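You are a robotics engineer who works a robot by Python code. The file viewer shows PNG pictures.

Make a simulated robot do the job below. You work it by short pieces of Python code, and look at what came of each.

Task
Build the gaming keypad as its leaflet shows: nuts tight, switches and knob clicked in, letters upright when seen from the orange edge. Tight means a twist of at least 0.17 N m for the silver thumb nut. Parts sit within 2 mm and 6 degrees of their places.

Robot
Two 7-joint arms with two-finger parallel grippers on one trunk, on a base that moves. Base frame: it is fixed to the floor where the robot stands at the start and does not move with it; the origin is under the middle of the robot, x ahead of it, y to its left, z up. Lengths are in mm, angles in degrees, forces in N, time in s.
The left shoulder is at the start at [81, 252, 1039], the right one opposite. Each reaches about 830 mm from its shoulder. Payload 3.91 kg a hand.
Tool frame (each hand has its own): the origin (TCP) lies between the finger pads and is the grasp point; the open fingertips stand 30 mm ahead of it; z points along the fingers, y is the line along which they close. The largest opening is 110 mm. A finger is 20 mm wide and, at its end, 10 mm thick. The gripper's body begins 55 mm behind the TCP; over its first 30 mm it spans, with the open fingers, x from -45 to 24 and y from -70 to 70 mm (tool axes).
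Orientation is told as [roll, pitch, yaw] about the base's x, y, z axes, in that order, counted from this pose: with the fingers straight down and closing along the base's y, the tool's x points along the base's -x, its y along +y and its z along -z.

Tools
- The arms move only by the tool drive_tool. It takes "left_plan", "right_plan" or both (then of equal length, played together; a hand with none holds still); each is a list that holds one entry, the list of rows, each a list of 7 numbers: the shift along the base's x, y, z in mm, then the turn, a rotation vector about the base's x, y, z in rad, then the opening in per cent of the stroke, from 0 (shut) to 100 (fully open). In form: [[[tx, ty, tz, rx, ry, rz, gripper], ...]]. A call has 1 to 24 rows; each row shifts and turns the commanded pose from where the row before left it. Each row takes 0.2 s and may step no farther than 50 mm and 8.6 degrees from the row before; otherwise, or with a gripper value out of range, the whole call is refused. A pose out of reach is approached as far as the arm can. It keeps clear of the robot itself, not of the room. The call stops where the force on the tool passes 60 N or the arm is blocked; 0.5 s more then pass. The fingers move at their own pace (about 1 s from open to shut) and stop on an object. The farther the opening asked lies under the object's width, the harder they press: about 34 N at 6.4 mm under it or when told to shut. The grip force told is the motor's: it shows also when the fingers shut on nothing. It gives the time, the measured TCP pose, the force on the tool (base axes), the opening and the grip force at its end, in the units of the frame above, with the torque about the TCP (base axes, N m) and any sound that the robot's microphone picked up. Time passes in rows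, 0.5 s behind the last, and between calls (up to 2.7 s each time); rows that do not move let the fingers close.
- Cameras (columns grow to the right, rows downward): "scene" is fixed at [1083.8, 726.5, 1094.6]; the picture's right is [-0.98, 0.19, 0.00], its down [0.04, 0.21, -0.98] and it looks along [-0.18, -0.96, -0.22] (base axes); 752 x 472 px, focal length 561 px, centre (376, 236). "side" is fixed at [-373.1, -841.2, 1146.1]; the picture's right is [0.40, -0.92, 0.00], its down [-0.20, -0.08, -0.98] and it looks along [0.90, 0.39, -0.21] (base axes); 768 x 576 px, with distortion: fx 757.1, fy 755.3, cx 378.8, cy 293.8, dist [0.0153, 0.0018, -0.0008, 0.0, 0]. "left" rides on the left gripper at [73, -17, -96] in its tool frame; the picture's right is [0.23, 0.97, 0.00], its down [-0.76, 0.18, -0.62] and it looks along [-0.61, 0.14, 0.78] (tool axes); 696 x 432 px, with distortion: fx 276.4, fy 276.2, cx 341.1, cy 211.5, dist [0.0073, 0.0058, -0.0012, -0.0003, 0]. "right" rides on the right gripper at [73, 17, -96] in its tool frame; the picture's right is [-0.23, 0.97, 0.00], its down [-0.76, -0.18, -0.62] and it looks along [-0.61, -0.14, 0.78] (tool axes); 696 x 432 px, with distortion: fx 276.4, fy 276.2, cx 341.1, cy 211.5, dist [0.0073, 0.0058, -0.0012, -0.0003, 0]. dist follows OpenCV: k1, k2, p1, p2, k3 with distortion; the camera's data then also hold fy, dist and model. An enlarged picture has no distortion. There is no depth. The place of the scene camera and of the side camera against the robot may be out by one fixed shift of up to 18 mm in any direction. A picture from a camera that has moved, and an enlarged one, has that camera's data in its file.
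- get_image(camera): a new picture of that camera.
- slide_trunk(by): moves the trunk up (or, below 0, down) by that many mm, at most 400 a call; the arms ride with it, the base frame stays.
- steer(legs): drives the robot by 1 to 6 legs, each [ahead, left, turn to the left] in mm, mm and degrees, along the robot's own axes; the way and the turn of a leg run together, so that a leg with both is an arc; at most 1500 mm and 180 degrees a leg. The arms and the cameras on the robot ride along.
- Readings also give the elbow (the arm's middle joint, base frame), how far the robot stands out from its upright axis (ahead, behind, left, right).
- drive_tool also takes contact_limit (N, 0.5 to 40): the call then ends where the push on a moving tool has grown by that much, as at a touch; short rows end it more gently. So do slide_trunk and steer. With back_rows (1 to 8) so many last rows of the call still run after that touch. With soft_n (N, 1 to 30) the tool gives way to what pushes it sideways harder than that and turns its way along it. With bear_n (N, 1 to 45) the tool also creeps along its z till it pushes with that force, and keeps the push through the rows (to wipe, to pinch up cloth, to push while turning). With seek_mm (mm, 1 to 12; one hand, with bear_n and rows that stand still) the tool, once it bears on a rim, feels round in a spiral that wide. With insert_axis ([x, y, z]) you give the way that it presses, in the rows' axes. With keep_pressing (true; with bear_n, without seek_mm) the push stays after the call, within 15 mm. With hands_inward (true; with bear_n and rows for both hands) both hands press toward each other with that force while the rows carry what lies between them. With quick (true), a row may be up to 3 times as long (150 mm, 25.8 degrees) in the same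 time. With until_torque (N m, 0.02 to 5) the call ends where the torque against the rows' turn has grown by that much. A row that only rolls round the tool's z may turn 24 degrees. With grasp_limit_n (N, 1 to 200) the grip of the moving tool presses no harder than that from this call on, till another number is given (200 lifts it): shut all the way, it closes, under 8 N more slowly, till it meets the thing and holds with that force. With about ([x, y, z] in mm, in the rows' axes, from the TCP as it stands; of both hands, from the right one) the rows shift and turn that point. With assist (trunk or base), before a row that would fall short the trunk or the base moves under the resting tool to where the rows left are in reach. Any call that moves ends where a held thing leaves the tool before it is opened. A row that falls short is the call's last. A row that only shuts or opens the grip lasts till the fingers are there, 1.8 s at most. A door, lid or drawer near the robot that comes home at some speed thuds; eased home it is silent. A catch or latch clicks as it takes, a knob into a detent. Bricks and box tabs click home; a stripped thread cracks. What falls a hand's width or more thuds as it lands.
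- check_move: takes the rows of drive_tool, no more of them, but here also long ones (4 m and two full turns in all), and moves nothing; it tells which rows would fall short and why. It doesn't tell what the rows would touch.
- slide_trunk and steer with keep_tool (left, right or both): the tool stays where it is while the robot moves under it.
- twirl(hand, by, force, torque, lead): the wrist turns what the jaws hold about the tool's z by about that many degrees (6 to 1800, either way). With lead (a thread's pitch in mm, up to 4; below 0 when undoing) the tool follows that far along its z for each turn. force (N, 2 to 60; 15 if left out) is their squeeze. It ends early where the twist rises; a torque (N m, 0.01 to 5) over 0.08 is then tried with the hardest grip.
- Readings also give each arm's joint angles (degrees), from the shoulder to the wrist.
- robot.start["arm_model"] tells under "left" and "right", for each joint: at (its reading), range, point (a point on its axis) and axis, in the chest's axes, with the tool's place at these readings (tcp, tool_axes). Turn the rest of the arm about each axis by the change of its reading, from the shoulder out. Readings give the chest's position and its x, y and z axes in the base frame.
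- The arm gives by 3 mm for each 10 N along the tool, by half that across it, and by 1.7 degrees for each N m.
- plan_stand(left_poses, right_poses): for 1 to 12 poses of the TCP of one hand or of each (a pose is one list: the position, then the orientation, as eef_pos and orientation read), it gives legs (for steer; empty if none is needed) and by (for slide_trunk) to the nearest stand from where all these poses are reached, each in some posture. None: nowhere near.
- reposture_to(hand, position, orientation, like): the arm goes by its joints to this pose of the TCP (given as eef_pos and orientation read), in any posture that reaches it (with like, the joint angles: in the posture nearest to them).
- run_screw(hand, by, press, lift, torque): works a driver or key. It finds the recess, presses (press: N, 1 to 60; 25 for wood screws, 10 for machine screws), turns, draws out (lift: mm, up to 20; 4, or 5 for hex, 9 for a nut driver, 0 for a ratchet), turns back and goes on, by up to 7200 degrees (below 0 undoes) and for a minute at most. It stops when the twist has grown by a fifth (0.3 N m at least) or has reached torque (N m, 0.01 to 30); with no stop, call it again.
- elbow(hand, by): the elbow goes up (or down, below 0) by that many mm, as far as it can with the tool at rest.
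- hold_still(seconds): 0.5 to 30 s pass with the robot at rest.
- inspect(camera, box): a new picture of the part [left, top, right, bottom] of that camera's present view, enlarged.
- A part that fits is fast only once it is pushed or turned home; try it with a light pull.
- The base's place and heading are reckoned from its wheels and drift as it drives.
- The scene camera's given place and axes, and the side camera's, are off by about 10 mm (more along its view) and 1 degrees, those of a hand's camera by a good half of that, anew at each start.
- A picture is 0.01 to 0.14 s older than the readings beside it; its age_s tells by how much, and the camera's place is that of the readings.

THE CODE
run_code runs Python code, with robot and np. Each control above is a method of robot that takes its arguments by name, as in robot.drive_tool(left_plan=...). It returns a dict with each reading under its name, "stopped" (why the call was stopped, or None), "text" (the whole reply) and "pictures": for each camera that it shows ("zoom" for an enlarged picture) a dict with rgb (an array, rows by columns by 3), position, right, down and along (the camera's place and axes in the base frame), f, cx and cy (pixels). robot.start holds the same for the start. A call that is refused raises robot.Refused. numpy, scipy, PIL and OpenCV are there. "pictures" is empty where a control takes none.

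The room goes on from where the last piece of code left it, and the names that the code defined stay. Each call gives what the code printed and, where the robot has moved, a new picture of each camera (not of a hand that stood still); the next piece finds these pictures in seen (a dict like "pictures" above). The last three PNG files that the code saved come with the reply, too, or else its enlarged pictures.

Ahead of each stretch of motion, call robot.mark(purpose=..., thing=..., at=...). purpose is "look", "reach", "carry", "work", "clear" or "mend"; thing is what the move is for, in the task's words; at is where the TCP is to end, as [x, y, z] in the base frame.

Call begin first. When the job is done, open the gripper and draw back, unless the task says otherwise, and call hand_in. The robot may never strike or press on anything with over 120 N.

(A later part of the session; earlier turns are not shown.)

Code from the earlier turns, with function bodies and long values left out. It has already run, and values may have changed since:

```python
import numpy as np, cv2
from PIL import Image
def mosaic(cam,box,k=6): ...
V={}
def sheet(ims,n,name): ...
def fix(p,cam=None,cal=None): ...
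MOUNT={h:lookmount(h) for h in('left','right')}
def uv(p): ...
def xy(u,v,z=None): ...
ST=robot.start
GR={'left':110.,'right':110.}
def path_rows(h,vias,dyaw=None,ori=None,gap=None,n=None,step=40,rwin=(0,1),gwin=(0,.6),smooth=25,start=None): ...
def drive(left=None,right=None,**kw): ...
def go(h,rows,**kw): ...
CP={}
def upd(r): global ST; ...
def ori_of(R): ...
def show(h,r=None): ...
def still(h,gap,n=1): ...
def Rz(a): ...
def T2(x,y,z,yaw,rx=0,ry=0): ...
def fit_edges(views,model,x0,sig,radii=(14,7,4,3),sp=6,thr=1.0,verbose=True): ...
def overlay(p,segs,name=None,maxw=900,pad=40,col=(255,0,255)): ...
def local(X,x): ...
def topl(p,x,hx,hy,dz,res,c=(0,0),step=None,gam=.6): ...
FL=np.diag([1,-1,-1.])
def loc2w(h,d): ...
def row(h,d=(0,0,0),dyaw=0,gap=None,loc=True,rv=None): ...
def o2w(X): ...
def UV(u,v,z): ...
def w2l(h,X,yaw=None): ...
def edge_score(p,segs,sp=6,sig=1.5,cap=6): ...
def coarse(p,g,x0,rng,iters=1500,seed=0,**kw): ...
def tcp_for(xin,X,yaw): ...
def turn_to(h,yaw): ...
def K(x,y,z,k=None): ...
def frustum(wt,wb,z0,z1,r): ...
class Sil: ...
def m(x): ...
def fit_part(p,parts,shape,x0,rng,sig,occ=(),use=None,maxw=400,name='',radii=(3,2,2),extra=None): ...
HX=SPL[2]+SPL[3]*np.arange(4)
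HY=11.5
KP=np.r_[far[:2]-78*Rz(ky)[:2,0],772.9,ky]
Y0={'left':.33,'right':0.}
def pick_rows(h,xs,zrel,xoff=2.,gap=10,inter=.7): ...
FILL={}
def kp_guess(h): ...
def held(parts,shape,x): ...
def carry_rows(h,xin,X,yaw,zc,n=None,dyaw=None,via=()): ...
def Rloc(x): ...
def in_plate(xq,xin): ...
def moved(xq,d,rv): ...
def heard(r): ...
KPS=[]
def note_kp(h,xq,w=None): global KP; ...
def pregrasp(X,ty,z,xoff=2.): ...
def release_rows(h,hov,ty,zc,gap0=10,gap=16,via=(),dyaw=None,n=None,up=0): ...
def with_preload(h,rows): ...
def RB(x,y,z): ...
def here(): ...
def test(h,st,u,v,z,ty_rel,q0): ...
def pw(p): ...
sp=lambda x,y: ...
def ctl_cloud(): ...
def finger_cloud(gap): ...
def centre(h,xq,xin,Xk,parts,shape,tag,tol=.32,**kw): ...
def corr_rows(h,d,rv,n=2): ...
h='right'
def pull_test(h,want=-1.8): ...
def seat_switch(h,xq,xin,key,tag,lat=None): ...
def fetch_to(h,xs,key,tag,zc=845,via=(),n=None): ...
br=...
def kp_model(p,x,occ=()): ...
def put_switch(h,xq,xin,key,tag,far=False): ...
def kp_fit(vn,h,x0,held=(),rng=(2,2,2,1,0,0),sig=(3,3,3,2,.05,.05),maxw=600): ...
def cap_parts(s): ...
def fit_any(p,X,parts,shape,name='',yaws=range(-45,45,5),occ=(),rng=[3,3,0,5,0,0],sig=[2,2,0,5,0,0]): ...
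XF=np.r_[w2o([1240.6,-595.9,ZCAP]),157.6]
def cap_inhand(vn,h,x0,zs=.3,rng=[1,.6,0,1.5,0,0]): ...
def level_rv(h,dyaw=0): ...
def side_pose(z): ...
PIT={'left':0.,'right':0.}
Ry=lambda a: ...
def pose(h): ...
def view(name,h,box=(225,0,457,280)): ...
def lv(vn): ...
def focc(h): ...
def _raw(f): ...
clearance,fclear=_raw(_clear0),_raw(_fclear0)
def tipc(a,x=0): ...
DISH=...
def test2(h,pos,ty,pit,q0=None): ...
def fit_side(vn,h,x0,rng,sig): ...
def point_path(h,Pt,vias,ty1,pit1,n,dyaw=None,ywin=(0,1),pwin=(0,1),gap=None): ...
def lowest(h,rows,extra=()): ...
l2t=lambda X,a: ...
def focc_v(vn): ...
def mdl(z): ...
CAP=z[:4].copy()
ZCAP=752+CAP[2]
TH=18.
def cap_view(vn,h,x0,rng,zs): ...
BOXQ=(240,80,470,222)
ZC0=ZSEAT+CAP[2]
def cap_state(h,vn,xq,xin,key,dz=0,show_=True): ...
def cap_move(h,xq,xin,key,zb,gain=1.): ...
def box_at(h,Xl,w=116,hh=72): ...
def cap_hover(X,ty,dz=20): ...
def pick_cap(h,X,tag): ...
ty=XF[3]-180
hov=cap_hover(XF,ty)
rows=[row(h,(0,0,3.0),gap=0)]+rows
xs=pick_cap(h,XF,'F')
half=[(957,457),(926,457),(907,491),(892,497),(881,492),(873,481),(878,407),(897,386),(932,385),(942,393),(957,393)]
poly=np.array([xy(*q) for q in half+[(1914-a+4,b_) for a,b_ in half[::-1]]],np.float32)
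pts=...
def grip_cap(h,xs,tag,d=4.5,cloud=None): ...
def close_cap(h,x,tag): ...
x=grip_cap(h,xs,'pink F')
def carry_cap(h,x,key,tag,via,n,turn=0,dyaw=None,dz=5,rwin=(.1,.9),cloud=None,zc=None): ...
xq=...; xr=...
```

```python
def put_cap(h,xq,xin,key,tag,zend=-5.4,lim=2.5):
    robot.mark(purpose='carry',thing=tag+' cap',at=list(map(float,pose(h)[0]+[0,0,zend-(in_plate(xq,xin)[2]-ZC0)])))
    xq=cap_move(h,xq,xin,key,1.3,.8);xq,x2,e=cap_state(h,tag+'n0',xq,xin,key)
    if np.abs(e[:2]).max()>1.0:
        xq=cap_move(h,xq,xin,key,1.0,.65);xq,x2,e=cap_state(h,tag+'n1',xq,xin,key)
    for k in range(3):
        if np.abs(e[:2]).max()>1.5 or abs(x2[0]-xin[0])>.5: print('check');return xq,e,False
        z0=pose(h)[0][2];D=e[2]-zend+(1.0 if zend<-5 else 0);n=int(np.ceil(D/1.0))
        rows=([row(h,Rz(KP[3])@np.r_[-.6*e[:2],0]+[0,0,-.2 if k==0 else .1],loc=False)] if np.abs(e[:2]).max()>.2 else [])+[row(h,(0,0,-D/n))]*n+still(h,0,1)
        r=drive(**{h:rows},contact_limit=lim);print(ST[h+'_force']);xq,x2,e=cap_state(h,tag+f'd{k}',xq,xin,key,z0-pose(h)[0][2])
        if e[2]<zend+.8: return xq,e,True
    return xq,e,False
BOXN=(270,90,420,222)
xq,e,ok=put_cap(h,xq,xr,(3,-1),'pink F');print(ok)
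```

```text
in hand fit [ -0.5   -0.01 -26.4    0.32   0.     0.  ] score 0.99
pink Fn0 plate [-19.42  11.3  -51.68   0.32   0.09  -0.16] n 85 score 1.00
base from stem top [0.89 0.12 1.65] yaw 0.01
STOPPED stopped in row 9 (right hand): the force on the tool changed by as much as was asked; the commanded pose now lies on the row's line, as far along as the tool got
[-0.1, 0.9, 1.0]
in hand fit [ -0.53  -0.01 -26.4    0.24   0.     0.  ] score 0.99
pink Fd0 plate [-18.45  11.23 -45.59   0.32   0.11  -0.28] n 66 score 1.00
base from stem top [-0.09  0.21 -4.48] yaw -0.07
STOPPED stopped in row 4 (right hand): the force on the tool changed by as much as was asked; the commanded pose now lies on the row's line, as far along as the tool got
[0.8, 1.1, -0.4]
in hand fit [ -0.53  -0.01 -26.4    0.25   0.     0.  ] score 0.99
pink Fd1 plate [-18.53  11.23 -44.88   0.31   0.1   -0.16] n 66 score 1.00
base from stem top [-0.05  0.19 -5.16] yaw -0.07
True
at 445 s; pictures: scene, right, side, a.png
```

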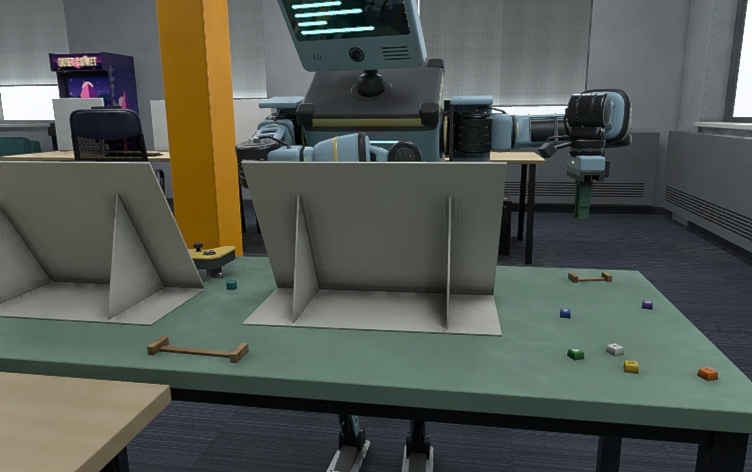

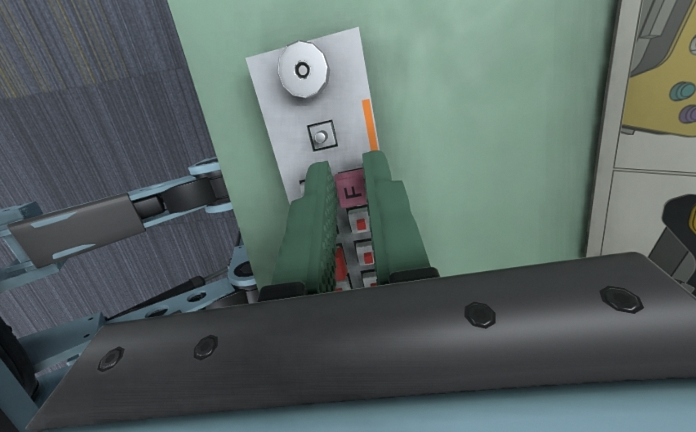

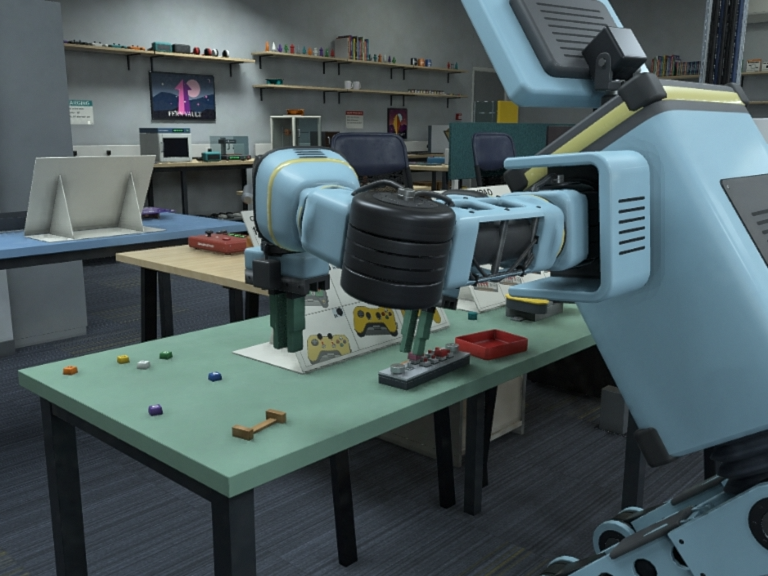

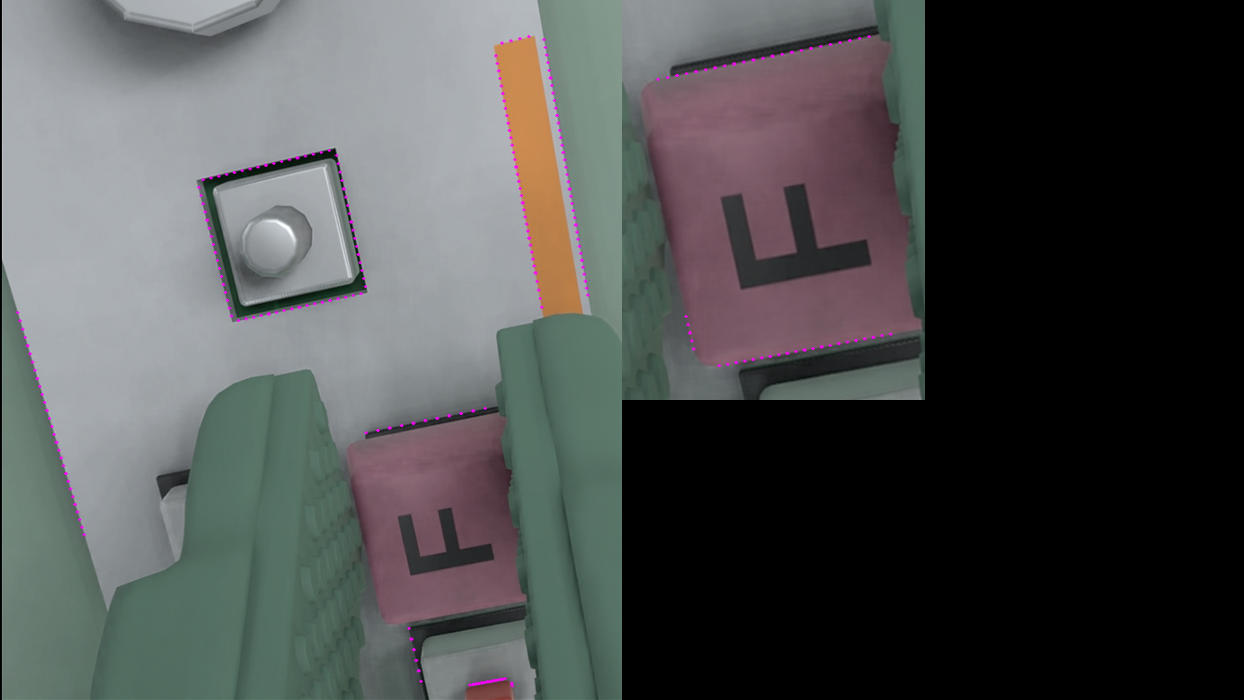

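```python
FILL[(3,-1)]='cap';note_kp(h,xq)
def kn_parts(s):
    R_,H_,r_=s;a=np.radians(np.arange(16)*22.5+11.25);return [(np.array([[(R_-r_)*np.cos(t),(R_-r_)*np.sin(t),z] for z in(-r_,-H_+r_) for t in a]),r_)]
KN=np.array([11.,14.5,.3]);obs=[]
for vn in('KN0','KN1'):
    p=fix(V[vn],'right');best=None
    for yaw in(0,7.5,15):
        x=np.r_[UV(833,349,766.5),yaw,0,0];g=Sil(kn_parts,KN,local(p['position'],x))(KN);x_,s_=coarse(p,g,x,[6,6,0,5,0,0],sp=3);s_=edge_score(p,T2(*x_)(g),sp=3)
        if best is None or s_>best[0]: best=(s_,x_)
    obs.append((p,best[1]));print(best)
sils=[Sil(kn_parts,KN,local(p['position'],x)) for p,x in obs]
def mdl(z): return [T2(z[3+3*i],z[4+3*i],752+z[1],z[5+3*i])(sils[i](z[:3])) for i in range(2)]
z=fit_edges([p for p,x in obs],mdl,np.r_[KN,np.concatenate([x[[0,1,3]] for p,x in obs])],[2,3,0,3,3,8,3,3,8],radii=(14,8,4,2),sp=2,thr=.5,verbose=False);print(z)
sheet([overlay(p,g,maxw=500,pad=25) for (p,x),g in zip(obs,mdl(z))],2,'a.png');zK=z
im=V['LF']['rgb'];im=np.array(Image.fromarray(im).rotate(90,expand=True));Image.fromarray((255*(im[590:800,760:1030]/255.)**.6).astype(np.uint8)).resize((1080,840),Image.LANCZOS).save('b.png')
```

```text
(np.float64(0.6716501567278733), array([1157.38, -392.09,  766.5 ,   12.7 ,    0.  ,    0.  ]))
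(np.float64(0.668477001906015), array([1158.08, -392.69,  766.5 ,   17.27,    0.  ,    0.  ]))
[  10.37   15.05    0.3  1157.25 -391.46   12.65 1157.79 -392.24   14.04]
at 445 s; pictures: a.png, b.png
```

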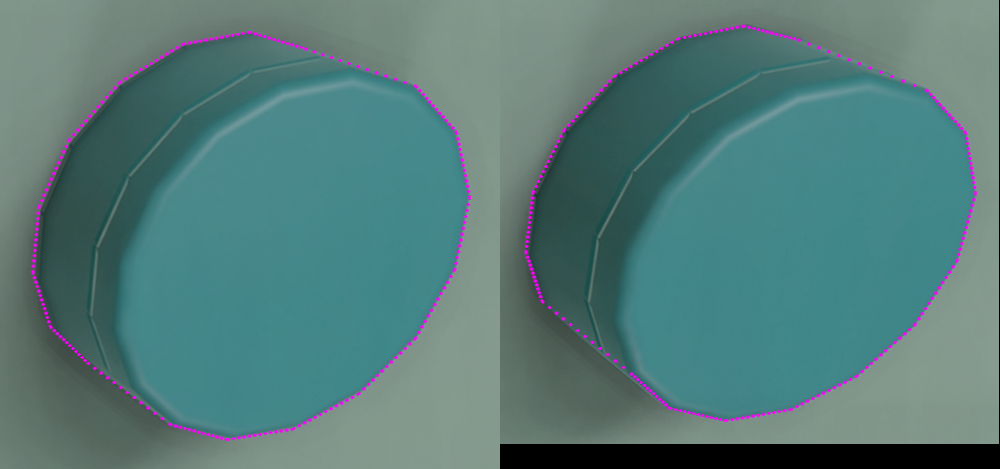

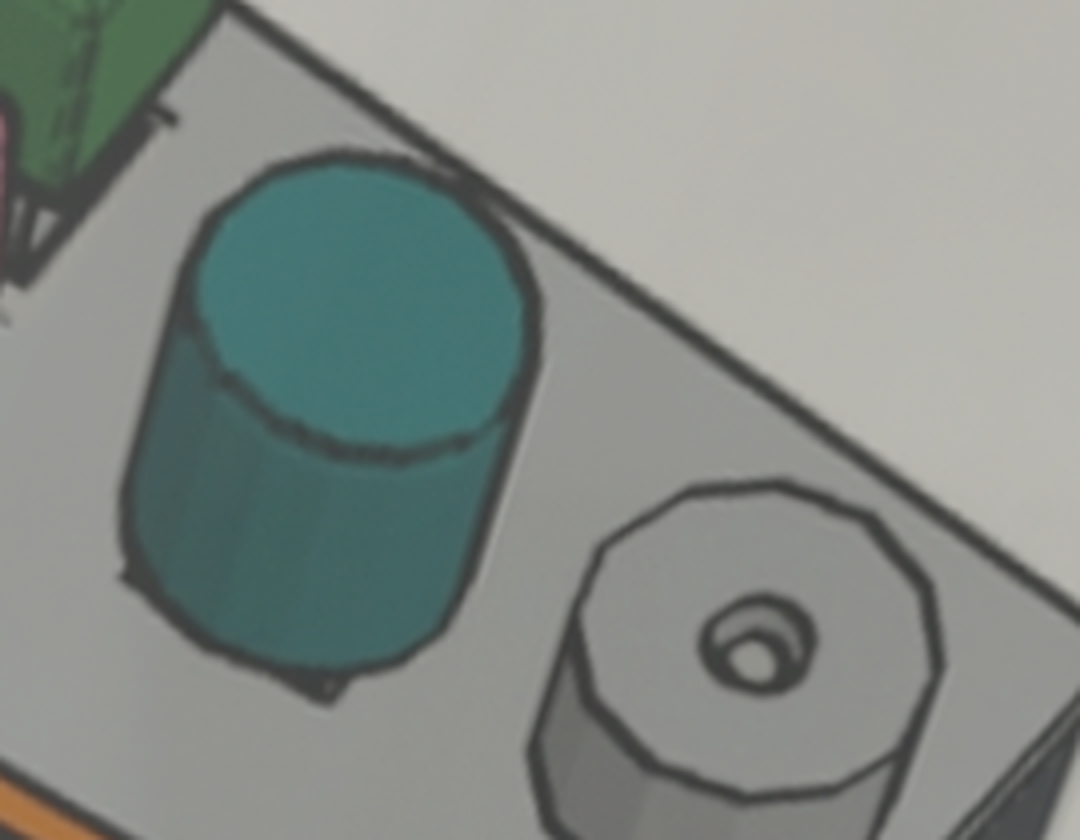

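```python
KN=zK[:3].copy();XKN=np.r_[1157.5,-391.85,752+KN[1],13.3];print(uv(o2w(XKN[:3])))
for pit in(0,18):
    for ty in(-99.2,-54.2,-31.7,-9.2,13.3,35.8,58.3,80.8):
        tcp=XKN[:3]-[0,0,9]-Rz(ty+180)@tipc(pit);print(pit,ty,test2(h,tcp,ty,pit))
for pit,ty in((0,-5),(0,17.5),(0,40),(18,-5),(18,-50),(18,-95)): print('place',pit,ty,test2(h,K(47,0,10)-Rz(ty+180)@tipc(pit),ty,pit))
```

```text
[829.09 351.55 767.05]
0 -99.2 ([115, 41, -89, 96, -97, 87, 45], np.float64(0.0), [(21, 15), (32, 8)], 'elbow z', 998)
0 -54.2 ([117, 41, -91, 96, -96, 86, 0], np.float64(0.0), [(7, 15), (47, 4)], 'elbow z', 1003)
0 -31.7 ([117, 41, -91, 96, -95, 85, -23], np.float64(0.0), [(6, 15), (39, 0)], 'elbow z', 1005)
0 -9.2 ([118, 41, -92, 96, -95, 85, -45], np.float64(0.0), [(15, 8), (31, 0)], 'elbow z', 1007)
0 13.3 ([118, 40, -93, 96, -95, 84, -68], np.float64(0.0), [(33, 6), (30, 0)], 'elbow z', 1009)
0 35.8 ([119, 40, -93, 96, -95, 84, -90], np.float64(0.0), [(26, 9), (32, 1)], 'elbow z', 1010)
0 58.3 ([119, 40, -94, 96, -94, 84, -113], np.float64(0.0), [(23, 8), (33, 1)], 'elbow z', 1012)
0 80.8 ([119, 40, -94, 96, -94, 84, -135], np.float64(0.0), [(14, 0), (43, 1)], 'elbow z', 1013)
18 -99.2 ([108, 49, -83, 112, -116, 78, 53], np.float64(0.0), [(42, 15), (15, 8)], 'elbow z', 975)
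18 -54.2 ([111, 52, -85, 106, -98, 69, -3], np.float64(0.0), [(19, 9), (19, 4)], 'elbow z', 987)
18 -31.7 ([110, 50, -83, 100, -90, 72, -31], np.float64(0.0), [(4, 8), (15, 0)], 'elbow z', 982)
18 -9.2 ([108, 46, -80, 93, -85, 79, -57], np.float64(0.0), [(-15, 8), (15, 0)], 'elbow z', 975)
18 13.3 ([109, 42, -79, 86, -83, 87, -81], np.float64(0.0), [(1, 6), (20, 0)], 'elbow z', 972)
18 35.8 ([110, 37, -80, 81, -83, 94, -103], np.float64(0.0), [(5, 14), (32, 1)], 'elbow z', 974)
18 58.3 ([112, 33, -83, 77, -85, 99, -125], np.float64(0.0), [(0, 2), (46, 1)], 'elbow z', 980)
18 80.8 ([115, 30, -87, 76, -87, 101, -145], np.float64(0.0), [(-13, 0), (64, 1)], 'elbow z', 990)
place 0 -5 ([119, -20, -92, 77, -95, 89, -8], np.float64(0.0), [(120, 8), (151, 0)], 'elbow z', 1009)
place 0 17.5 ([119, -20, -92, 77, -94, 89, -31], np.float64(0.0), [(119, 8), (139, 0)], 'elbow z', 1010)
place 0 40 ([119, -20, -92, 77, -94, 88, -53], np.float64(0.0), [(125, 8), (137, 0)], 'elbow z', 1012)
place 18 -5 ([113, -9, -88, 89, -98, 75, -8], np.float64(0.0), [(108, 8), (120, 0)], 'elbow z', 979)
place 18 -50 ([112, -11, -89, 96, -114, 82, 46], np.float64(0.0), [(142, 9), (119, 8)], 'elbow z', 974)
place 18 -95 ([109, -19, -88, 91, -122, 98, 91], np.float64(0.0), [(150, 17), (114, 25)], 'elbow z', 960)
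at 445 s; pictures: none, as the robot has not moved
```

```python
ty=13.3;hov=pregrasp(XKN[:3],ty,815,xoff=2.)
p0=pose(h)[0]
rows=point_path(h,np.zeros(3),[np.r_[p0[:2],846],UV(740,440,846),np.r_[hov[:2],838],hov],ty,0,15,ywin=(.15,.8),pwin=(.15,.75),gap=20.5)
for r_ in rows[3:]: r_[6]=28/1.1
rows=[row(h,gap=20.5)]+rows+still(h,28,3)
fc=fclear(h,rows);print(fc);cl=clearance(right=rows)
if fc[0]>10 and cl[h][0]>15:
    robot.mark(purpose='reach',thing='teal knob',at=list(map(float,hov)))
    r=drive(right=rows);PIT[h]=0.;show(h)
    x0=w2l(h,XKN[:3]);view('Ka',h,box_at(h,x0-[0,0,6],116,80))
    xs,im=fit_part(lv('Ka'),kn_parts,KN,np.r_[x0,0,0,0],[4,4,0,6,0,0],[2,2,.5,5,0,0],occ=focc(h),name='knob',radii=(4,3,2));Image.fromarray(im).save('b.png')
```

```text
max row 36.6 3.66
(np.float64(40.6), 6)
clearance {'left': (239, 0, 15), 'right': (40, 16, 8), 'between': (140, 0)} q end {'left': [119.0, 100.0, -76.0, 125.0, -84.0, 97.0, -60.0], 'right': [119.0, 41.0, -89.0, 97.0, -94.0, 89.0, -68.0]}
right t 449.4 pos [1158.4  -392.34  815.34] ori [-0.2   0.02 13.49] F [-0.7, -1.0, 0.6] T [-0.02, 0.0, -0.04] gap 28.2 0.1 q [118.9, 40.8, -88.6, 96.8, -93.7, 88.8, -67.9] elbow [1315.8, -658.0, 1015.4] | stopped: None
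knob fit [ -0.48  -0.3  -48.22   0.1    0.     0.  ] score 0.98
at 449 s; pictures: scene, right, side, b.png
```

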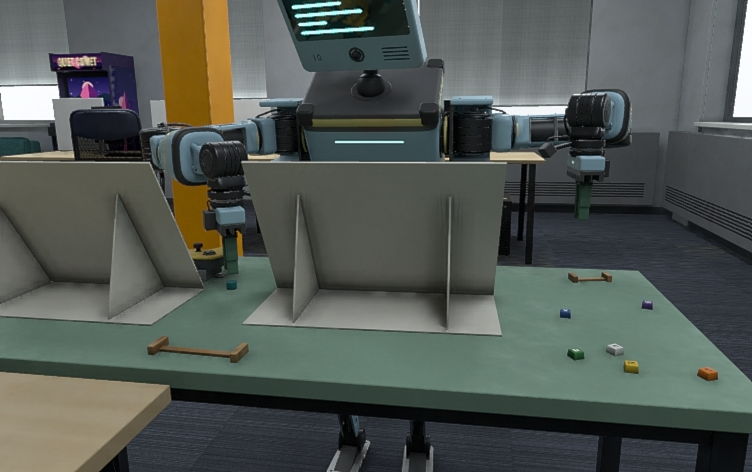

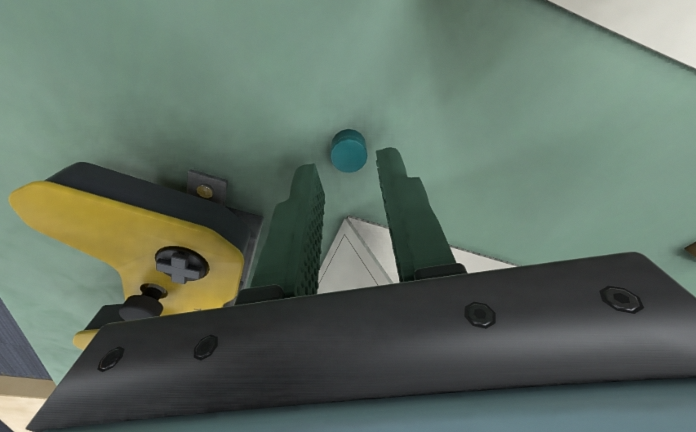

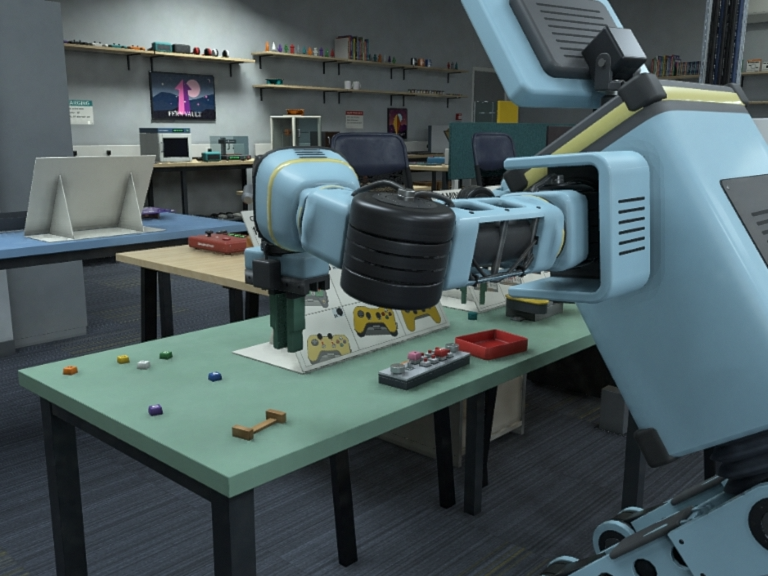

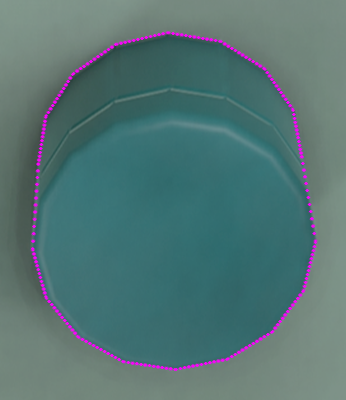

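```python
def enc_parts(s):
    r0,zt,rr,w,zb=s;a=np.radians(np.arange(12)*30)
    return [(np.array([[(r0-rr)*np.cos(t),(r0-rr)*np.sin(t),z] for z in(zt-rr,zb-1) for t in a]),rr),(frustum(w,w,zb,-3,.4),.4)]
EN=np.array([3.,12.3,.7,11.5,2.5])
ob=[('S8w',[6.41,-11.57,-35.47,-.3,-.11,-.09]),('S7h',[5.9,13.67,-48.65,.13,.11,.11]),('pink Fd1',[-18.53,11.23,-44.88,.31,.1,-.16]),('S8h',[10.13,-9.28,-47.06,-.24,-.23,-.19]),('G0',[-1.91,.08,-40.34,-179.79,.03,-.05])]
sils=[Sil(enc_parts,EN,(lv(vn)['position']-np.array(x[:3]))@Rloc(x)-[47,0,0]) for vn,x in ob]
def mdl(z):
    out=[]
    for (vn,x),S_ in zip(ob,sils): out.append(T2(*x)(S_(z[:5])+[z[5],z[6],0]))
    return out
keep=[g[:,:,2].min(1)>.5 for g in [S_(EN) for S_ in sils]]
m2=lambda z:[g[k] for g,k in zip(mdl(z),keep)]
z=fit_edges([lv(o[0]) for o in ob],m2,np.r_[EN,47,0],[.3,1,.2,.6,1,.6,.6],radii=(5,3,2),sp=2,thr=.5,verbose=False);print(z);ENC=z
sheet([overlay(lv(o[0]),g,maxw=330,pad=15) for o,g in zip(ob,m2(z))],5,'a.png')
robot.mark(purpose='reach',thing='teal knob',at=list(map(float,np.r_[pose(h)[0][:2],785])))
r=go(h,pick_rows(h,xs,-10,1.5,gap=28,inter=0)+still(h,0,1),grasp_limit_n=26)
view('Kb',h,(290,133,406,205));xk,im=fit_part(lv('Kb'),kn_parts,KN,[1.5,0,(-18.15+XKN[2]-pose(h)[0][2])/2,0,0,0],[1.5,.6,0,2,0,0],[2,.5,.4,3,0,0],occ=focc(h),name='knob in hand');Image.fromarray(im).save('b.png')
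```

```text
[ 2.82 12.3   0.71 11.62  1.47 46.98 -0.14]
right t 451.2 pos [1159.6  -391.88  784.5 ] ori [-0.06  0.17 13.48] F [0.3, -0.1, -0.2] T [-0.03, -0.01, 0.01] gap 19.9 23.0 q [116.1, 40.7, -89.6, 96.0, -96.1, 86.1, -68.5] elbow [1309.1, -655.7, 999.2] | stopped: None
knob in hand fit [  1.38  -0.07 -19.13  -0.6    0.     0.  ] score 0.96
at 451 s; pictures: scene, right, side, a.png, b.png
```

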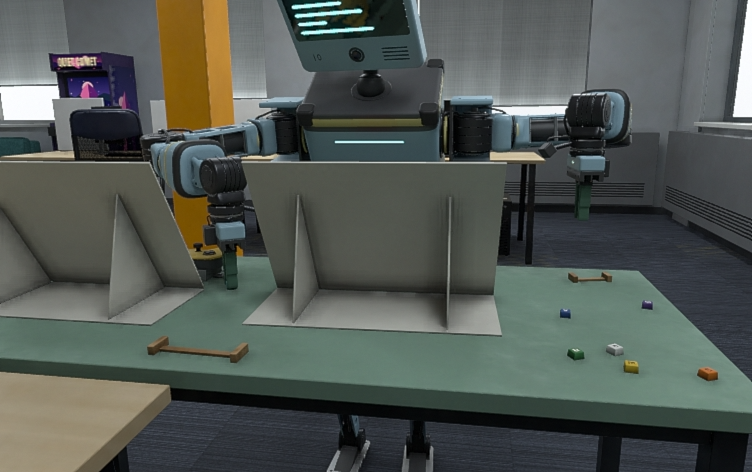

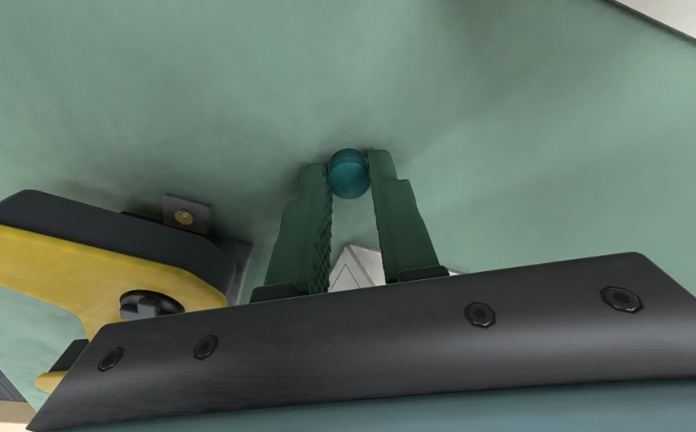

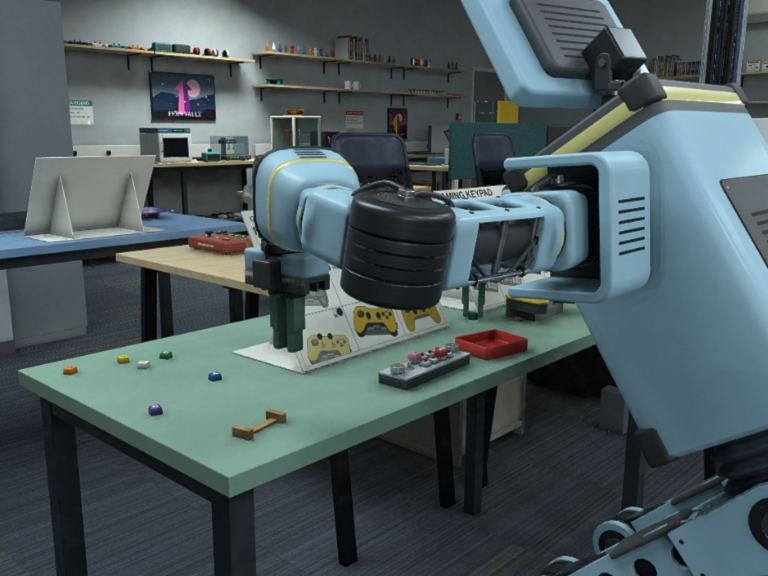

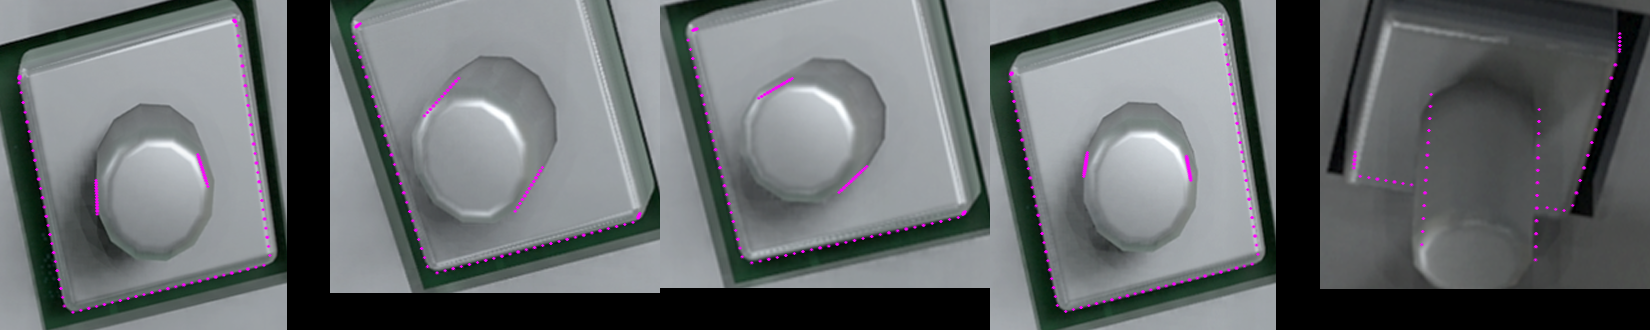

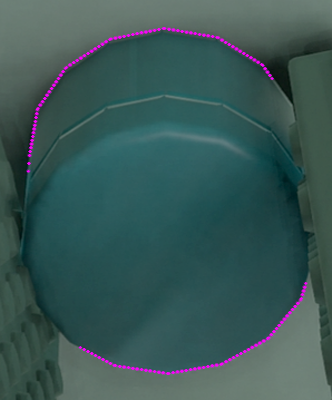

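```python
obs=[('Kb',xk),('Ka',xs)]
sils=[Sil(kn_parts,KN,local(lv(vn)['position'],x),[((q-x[:3])@Rz(x[3]),r_) for q,r_ in focc_v(vn)]) for vn,x in obs]
def mdl(z): return [T2(*z[3+4*i:7+4*i])(sils[i](z[:3])) for i in range(2)]
z=fit_edges([lv(o[0]) for o in obs],mdl,np.r_[KN,2.1,0,-17.8,0,-.48,-.3,-48.25,0],[.5,.3,0,2,1,.3,2,2,2,.3,2],radii=(5,3,2),sp=2,thr=.5,verbose=False);print(z)
KN=z[:3].copy();xk=np.r_[z[3:7],0,0]
ZSH=12.3;Xk=np.array([47.0,-.12,ZSH+KN[1]+5])
rows,tg=carry_rows(h,xk,K(*Xk),KP[3]+11.25,838,via=[UV(760,440,838)],n=17);rows=with_preload(h,rows)+still(h,0,2)
fc=fclear(h,rows);print(fc);cl=clearance(right=rows);ck=robot.check_move(right_plan=[rows])['text'];print(ck)
if fc[0]>10 and cl[h][0]>15 and 'every row' in ck:
    robot.mark(purpose='carry',thing='teal knob',at=list(map(float,tg)))
    r=go(h,rows);view('Kh',h,(255,30,455,215));x2,im=fit_part(lv('Kh'),kn_parts,KN,xk,None,[2,1,.03,3,0,0],occ=focc(h),name='in hand')
    xq,im2=kp_fit('Kh',h,kp_guess(h),held(kn_parts,KN,x2),rng=(3,3,3,1,0,0),maxw=700);sheet([im2,im],2,'b.png');note_kp(h,xq);print('off shaft',in_plate(xq,x2)-[47,-.12,ZSH+KN[1]])
```

```text
[ 10.39  14.53   0.3    1.91  -0.21 -18.41   0.03  -0.19  -0.34 -47.82  -0.33]
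(np.float64(33.7), 8)
clearance {'left': (239, 0, 15), 'right': (37, 0, 6), 'between': (86, 16)} q end {'left': [119.0, 100.0, -76.0, 125.0, -84.0, 97.0, -60.0], 'right': [119.0, -20.0, -90.0, 78.0, -94.0, 91.0, -8.0]}
right hand would fall short: row 16, 17 (row 16: the arm would meet the robot's body; short by 20.0 mm and 1.0 degrees; no clear posture reaches the last pose from here; it does with the base 71.0 mm ahead and 71.0 to the left; it does with the tool turned by [-10.0, 11.0, 0.0] degrees about the base axes; with assist the robot looks for a place from which the rows are in reach)
at 451 s; pictures: scene, side
```

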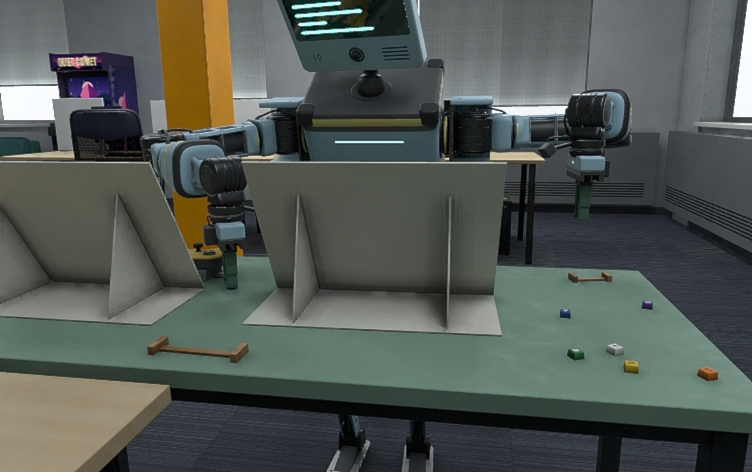

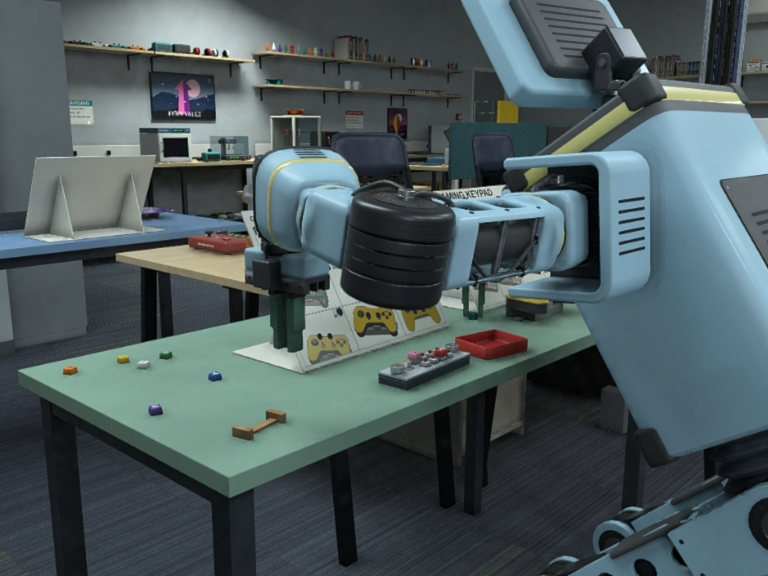

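```python
step=RB(0,80,0)-RB(0,0,0);tg,ty=tcp_for(xk,K(*Xk),KP[3]+11.25);p0=pose(h)[0];end=np.r_[tg[:2],836]-step
rows=path_rows(h,[np.r_[p0[:2],838],UV(760,440,838),end],dyaw=turn_to(h,ty),ori=[0,0,ty],n=13,rwin=(.3,1),smooth=22)
fc=fclear(h,rows);print(fc);cl=clearance(right=rows);ck=robot.check_move(right_plan=[rows])['text'];print(ck)
if fc[0]>10 and cl[h][0]>15 and 'every row' in ck:
    robot.mark(purpose='carry',thing='teal knob',at=list(map(float,tg)))
    r=go(h,rows);r=upd(robot.steer(legs=[[0,80,0]]));CP['left']=CP['right']=None;print(ST['robot x, y, heading'],r['stopped']);show(h)
    view('Kh',h,(255,30,455,215));x2,im=fit_part(lv('Kh'),kn_parts,KN,xk,None,[2,1,.03,3,0,0],occ=focc(h),name='in hand')
    KPS.clear();xq,im2=kp_fit('Kh',h,kp_guess(h),held(kn_parts,KN,x2),rng=(8,8,3,2,0,0),maxw=700);sheet([im2,im],2,'b.png');note_kp(h,xq);print('off shaft',in_plate(xq,x2)-[47,-.12,ZSH+KN[1]],KP)
```

```text
(np.float64(32.4), 9)
clearance {'left': (239, 0, 15), 'right': (38, 0, 6), 'between': (154, 12)} q end {'left': [119.0, 100.0, -76.0, 125.0, -84.0, 97.0, -60.0], 'right': [120.0, -6.0, -89.0, 96.0, -93.0, 92.0, -3.0]}
every row is in reach
right t 454.3 pos [ 793.22 -439.93  840.5 ] ori [ 0.09  0.06 -4.83] F [0.6, 0.0, 0.2] T [0.02, 0.0, 0.0] gap 19.9 22.5 q [120.7, -5.5, -88.4, 96.4, -92.9, 92.2, -4.0] elbow [1092.7, -516.4, 1020.6] | stopped: None
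[697.2, -804.6, 69.4] None
right t 455.5 pos [ 717.33 -410.    839.35] ori [ 0.07 -0.13 -4.59] F [0.7, 1.2, -0.7] T [0.01, -0.03, -0.01] gap 19.9 22.8 q [120.7, -5.5, -88.5, 96.3, -92.9, 92.2, -4.0] elbow [1015.2, -486.9, 1019.9] | stopped: None
in hand fit [  1.92  -0.12 -18.41  -0.31   0.     0.  ] score 0.94
Kh plate [-43.46  12.73 -66.9  -11.64   0.09  -0.13] n 102 score 1.00
off shaft [ 0.15 -3.25 21.56] [ 759.8  -426.11  772.53  163.77]
at 455 s; pictures: scene, right, left, side, b.png
```

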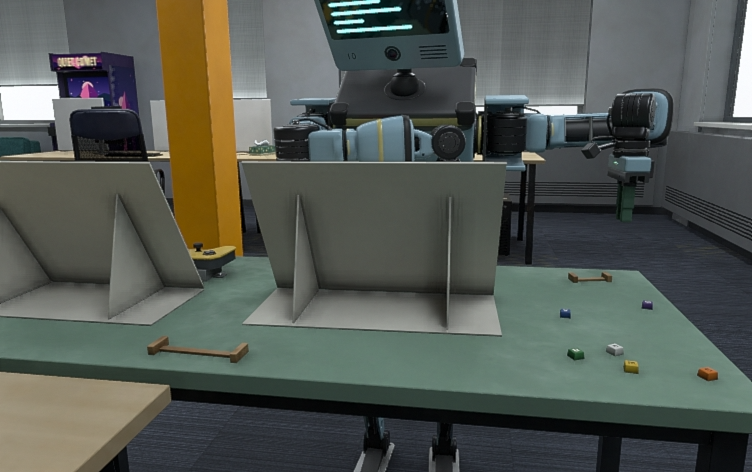

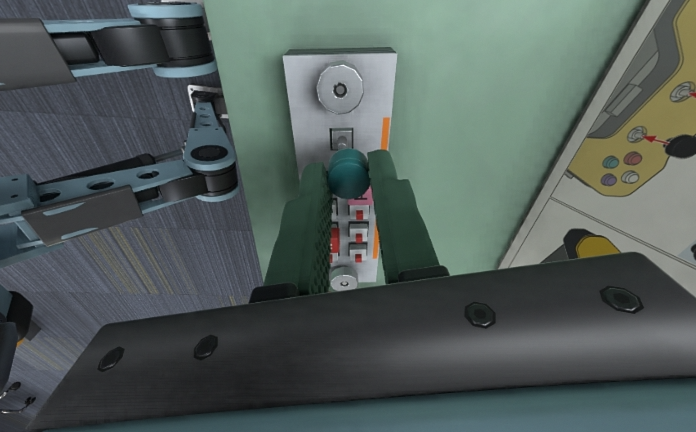

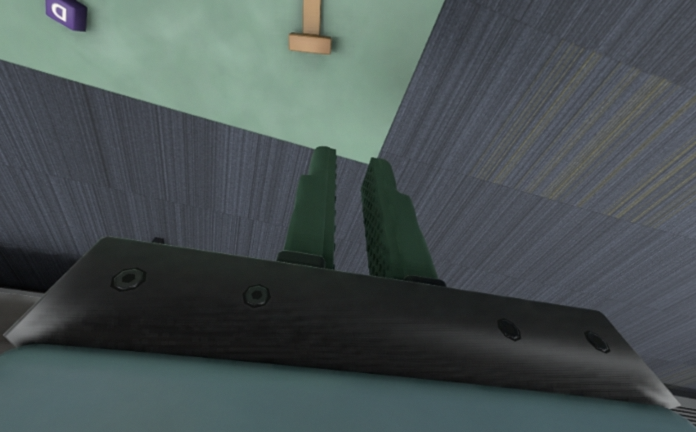

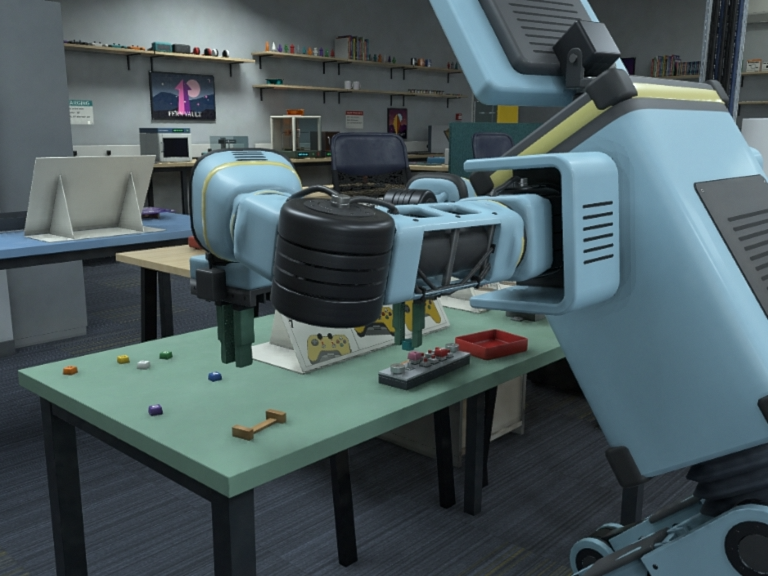

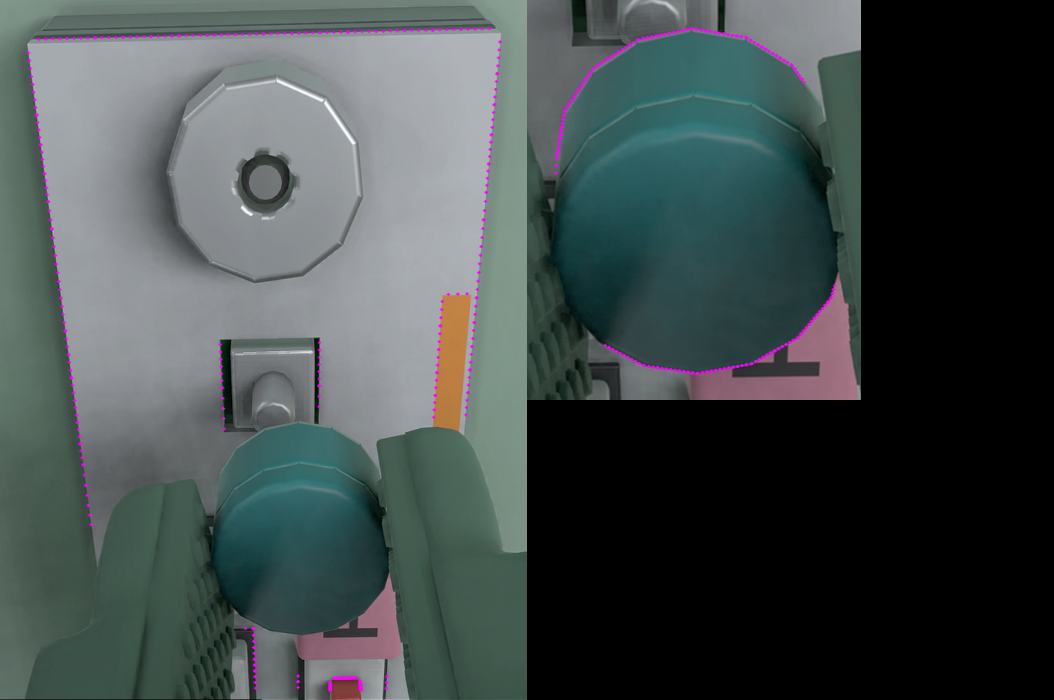

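```python
xk=x2.copy();xk[3]=0
ims=[]
for vn,x in ob[:4]+[('Kh',list(xq))]:
    im=topl(lv(vn),np.array(x),6,6,12.3,.04,c=(47,0),gam=1.3);cv2.circle(im,(150,150),75,(255,0,255),1);cv2.circle(im,(150,150),55,(255,255,0),1);ims.append(im)
sheet(ims,5,'a.png')
```

```text
at 455 s; pictures: a.png
```

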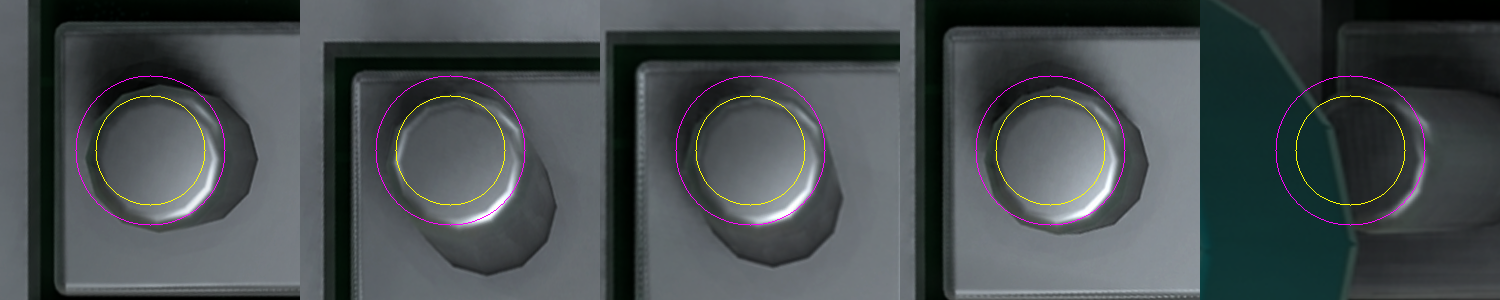

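```python
ZSH=10.9;SH0=np.array([47.,-.25,ZSH+KN[1]]);BK=(280,50,410,210)
robot.mark(purpose='carry',thing='teal knob',at=list(map(float,pose(h)[0]-[0,0,21])))
def kn_state(vn,xq,dz=0):
    view(vn,h,BK);x2,im=fit_part(lv(vn),kn_parts,KN,xk,None,[2,1,.03,3,0,0],occ=focc(h),name='in hand')
    xq,im2=kp_fit(vn,h,xq+[0,0,dz,0,0,0],held(kn_parts,KN,x2),rng=(2,2,3,.6,0,0),maxw=600);e=in_plate(xq,x2)-SH0;print('base from shaft top',e);sheet([im2,im],2,'a.png');return xq,e
d=T2(*xq)(SH0+[0,0,2.2])-xk[:3];Rw=pose(h)[1]@FL;D=Rw@d
r=drive(right=[row(h,D*[.7,.7,.35],loc=False),row(h,D*[.3,.3,.35],loc=False),row(h,D*[0,0,.2],loc=False),row(h,D*[0,0,.1],loc=False)]+still(h,0,2))
xq,e=kn_state('Kn0',moved(xq,d,np.zeros(3)))
if np.abs(e[:2]).max()<1.0:
    robot.mark(purpose='work',thing='teal knob',at=list(map(float,pose(h)[0]-[0,0,11])))
    z0=pose(h)[0][2];rows=[row(h,Rz(KP[3])@np.r_[-.6*e[:2],0]+[0,0,-.3],loc=False)]+[row(h,(0,0,-1.2))]*11
    r=go(h,rows,contact_limit=5);print(heard(r)[:1]);xq,e=kn_state('Kn1',xq,z0-pose(h)[0][2])
```

```text
in hand fit [  1.93  -0.17 -18.42   0.14   0.     0.  ] score 0.96
Kn0 plate [-44.17   9.27 -46.01 -11.64   0.01   0.03] n 48 score 1.00
base from shaft top [0.04 0.31 2.19]
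STOPPED stopped in row 4 (right hand): the force on the tool changed by as much as was asked; the commanded pose now lies on the row's line, as far along as the tool got
right t 458.1 pos [ 717.11 -413.92  818.63] ori [ 0.04  0.04 -4.67] F [1.2, -0.5, 1.2] T [0.01, 0.02, 0.0] gap 19.9 22.3 q [118.8, -5.5, -90.5, 96.6, -94.9, 90.6, -3.7] elbow [1017.9, -487.6, 1007.5] | stopped: stopped in row 4 (right hand): the force on the tool changed by as much as was asked; the commanded pose now lies on the row's line, as far along as the tool got
["stopped in row 4 (right hand): the force on the tool changed by as much as was asked; the commanded pose now lies on the row's line, as far along as the tool got"]
in hand fit [  1.93  -0.16 -18.42   0.15   0.     0.  ] score 0.96
Kn1 plate [-42.83   9.81 -45.7  -11.63   0.03   0.04] n 50 score 1.00
base from shaft top [-1.17 -0.48  1.89]
at 458 s; pictures: scene, right, side, a.png
```

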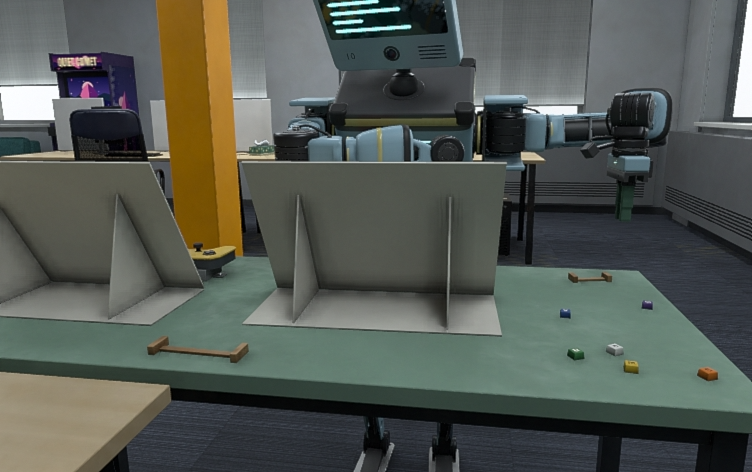

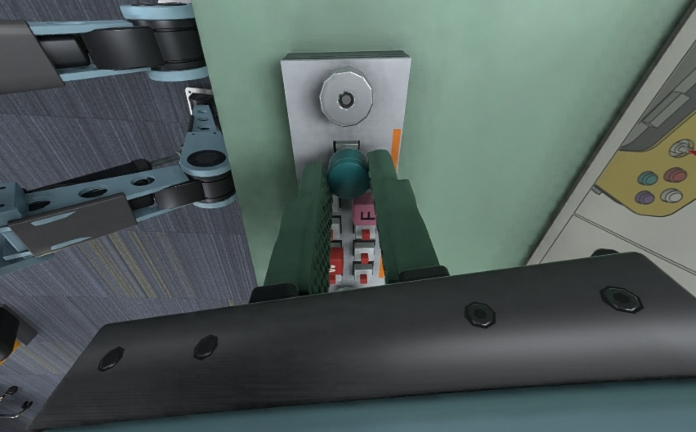

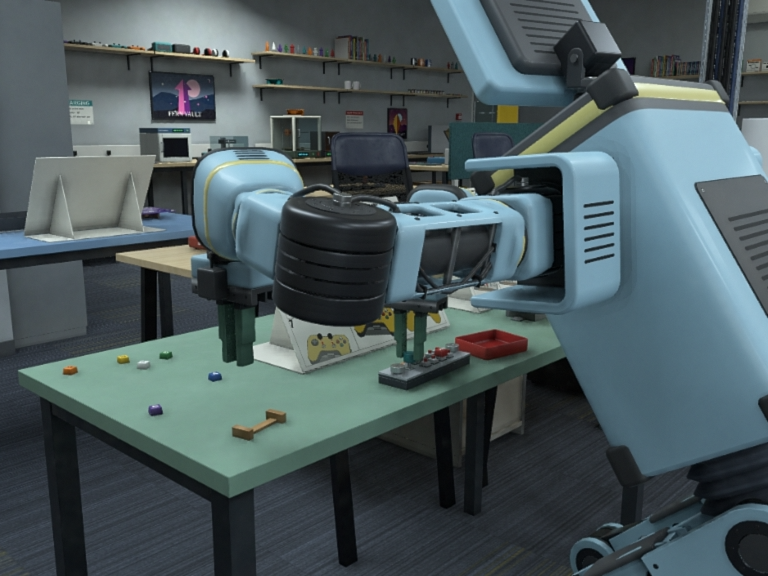

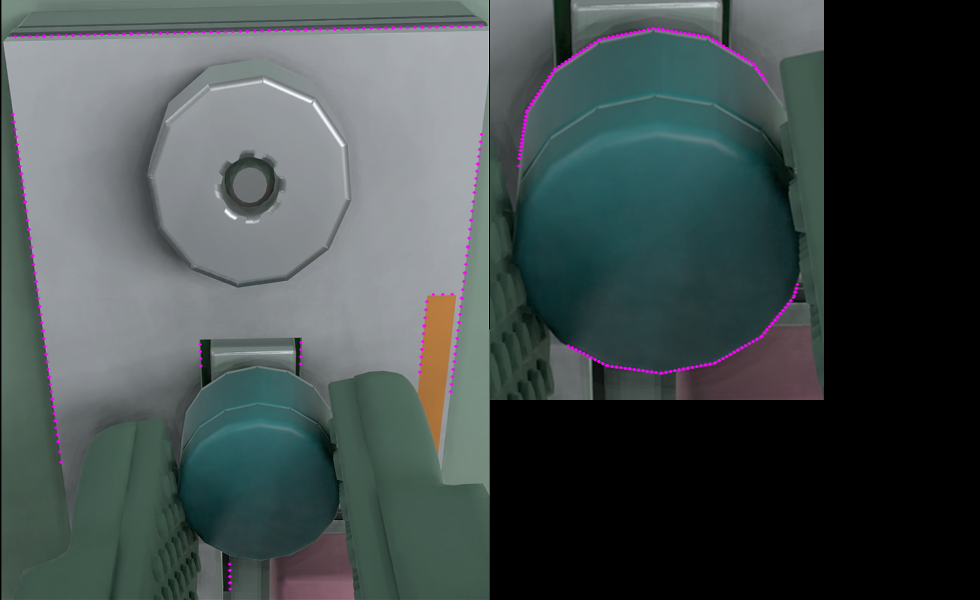

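```python
r=drive(right=[row(h,Rz(KP[3])@np.r_[-.6*e[:2],0]+[0,0,.15],loc=False)]+still(h,0,3));print(ST['right_mean force'])
xq,e=kn_state('Kn2',xq)
V['tmp']=mosaic('side',(385,335,435,380));Image.fromarray(V['tmp']['rgb']).resize((900,810),Image.LANCZOS).save('b.png')
```

```text
[0.46, 0.2, 2.49]
in hand fit [  1.93  -0.17 -18.42   0.14   0.     0.  ] score 0.97
Kn2 plate [-43.74   8.96 -45.65 -11.63   0.2   -0.05] n 49 score 1.00
base from shaft top [-0.4   0.61  1.76]
at 459 s; pictures: scene, side, a.png, b.png
```

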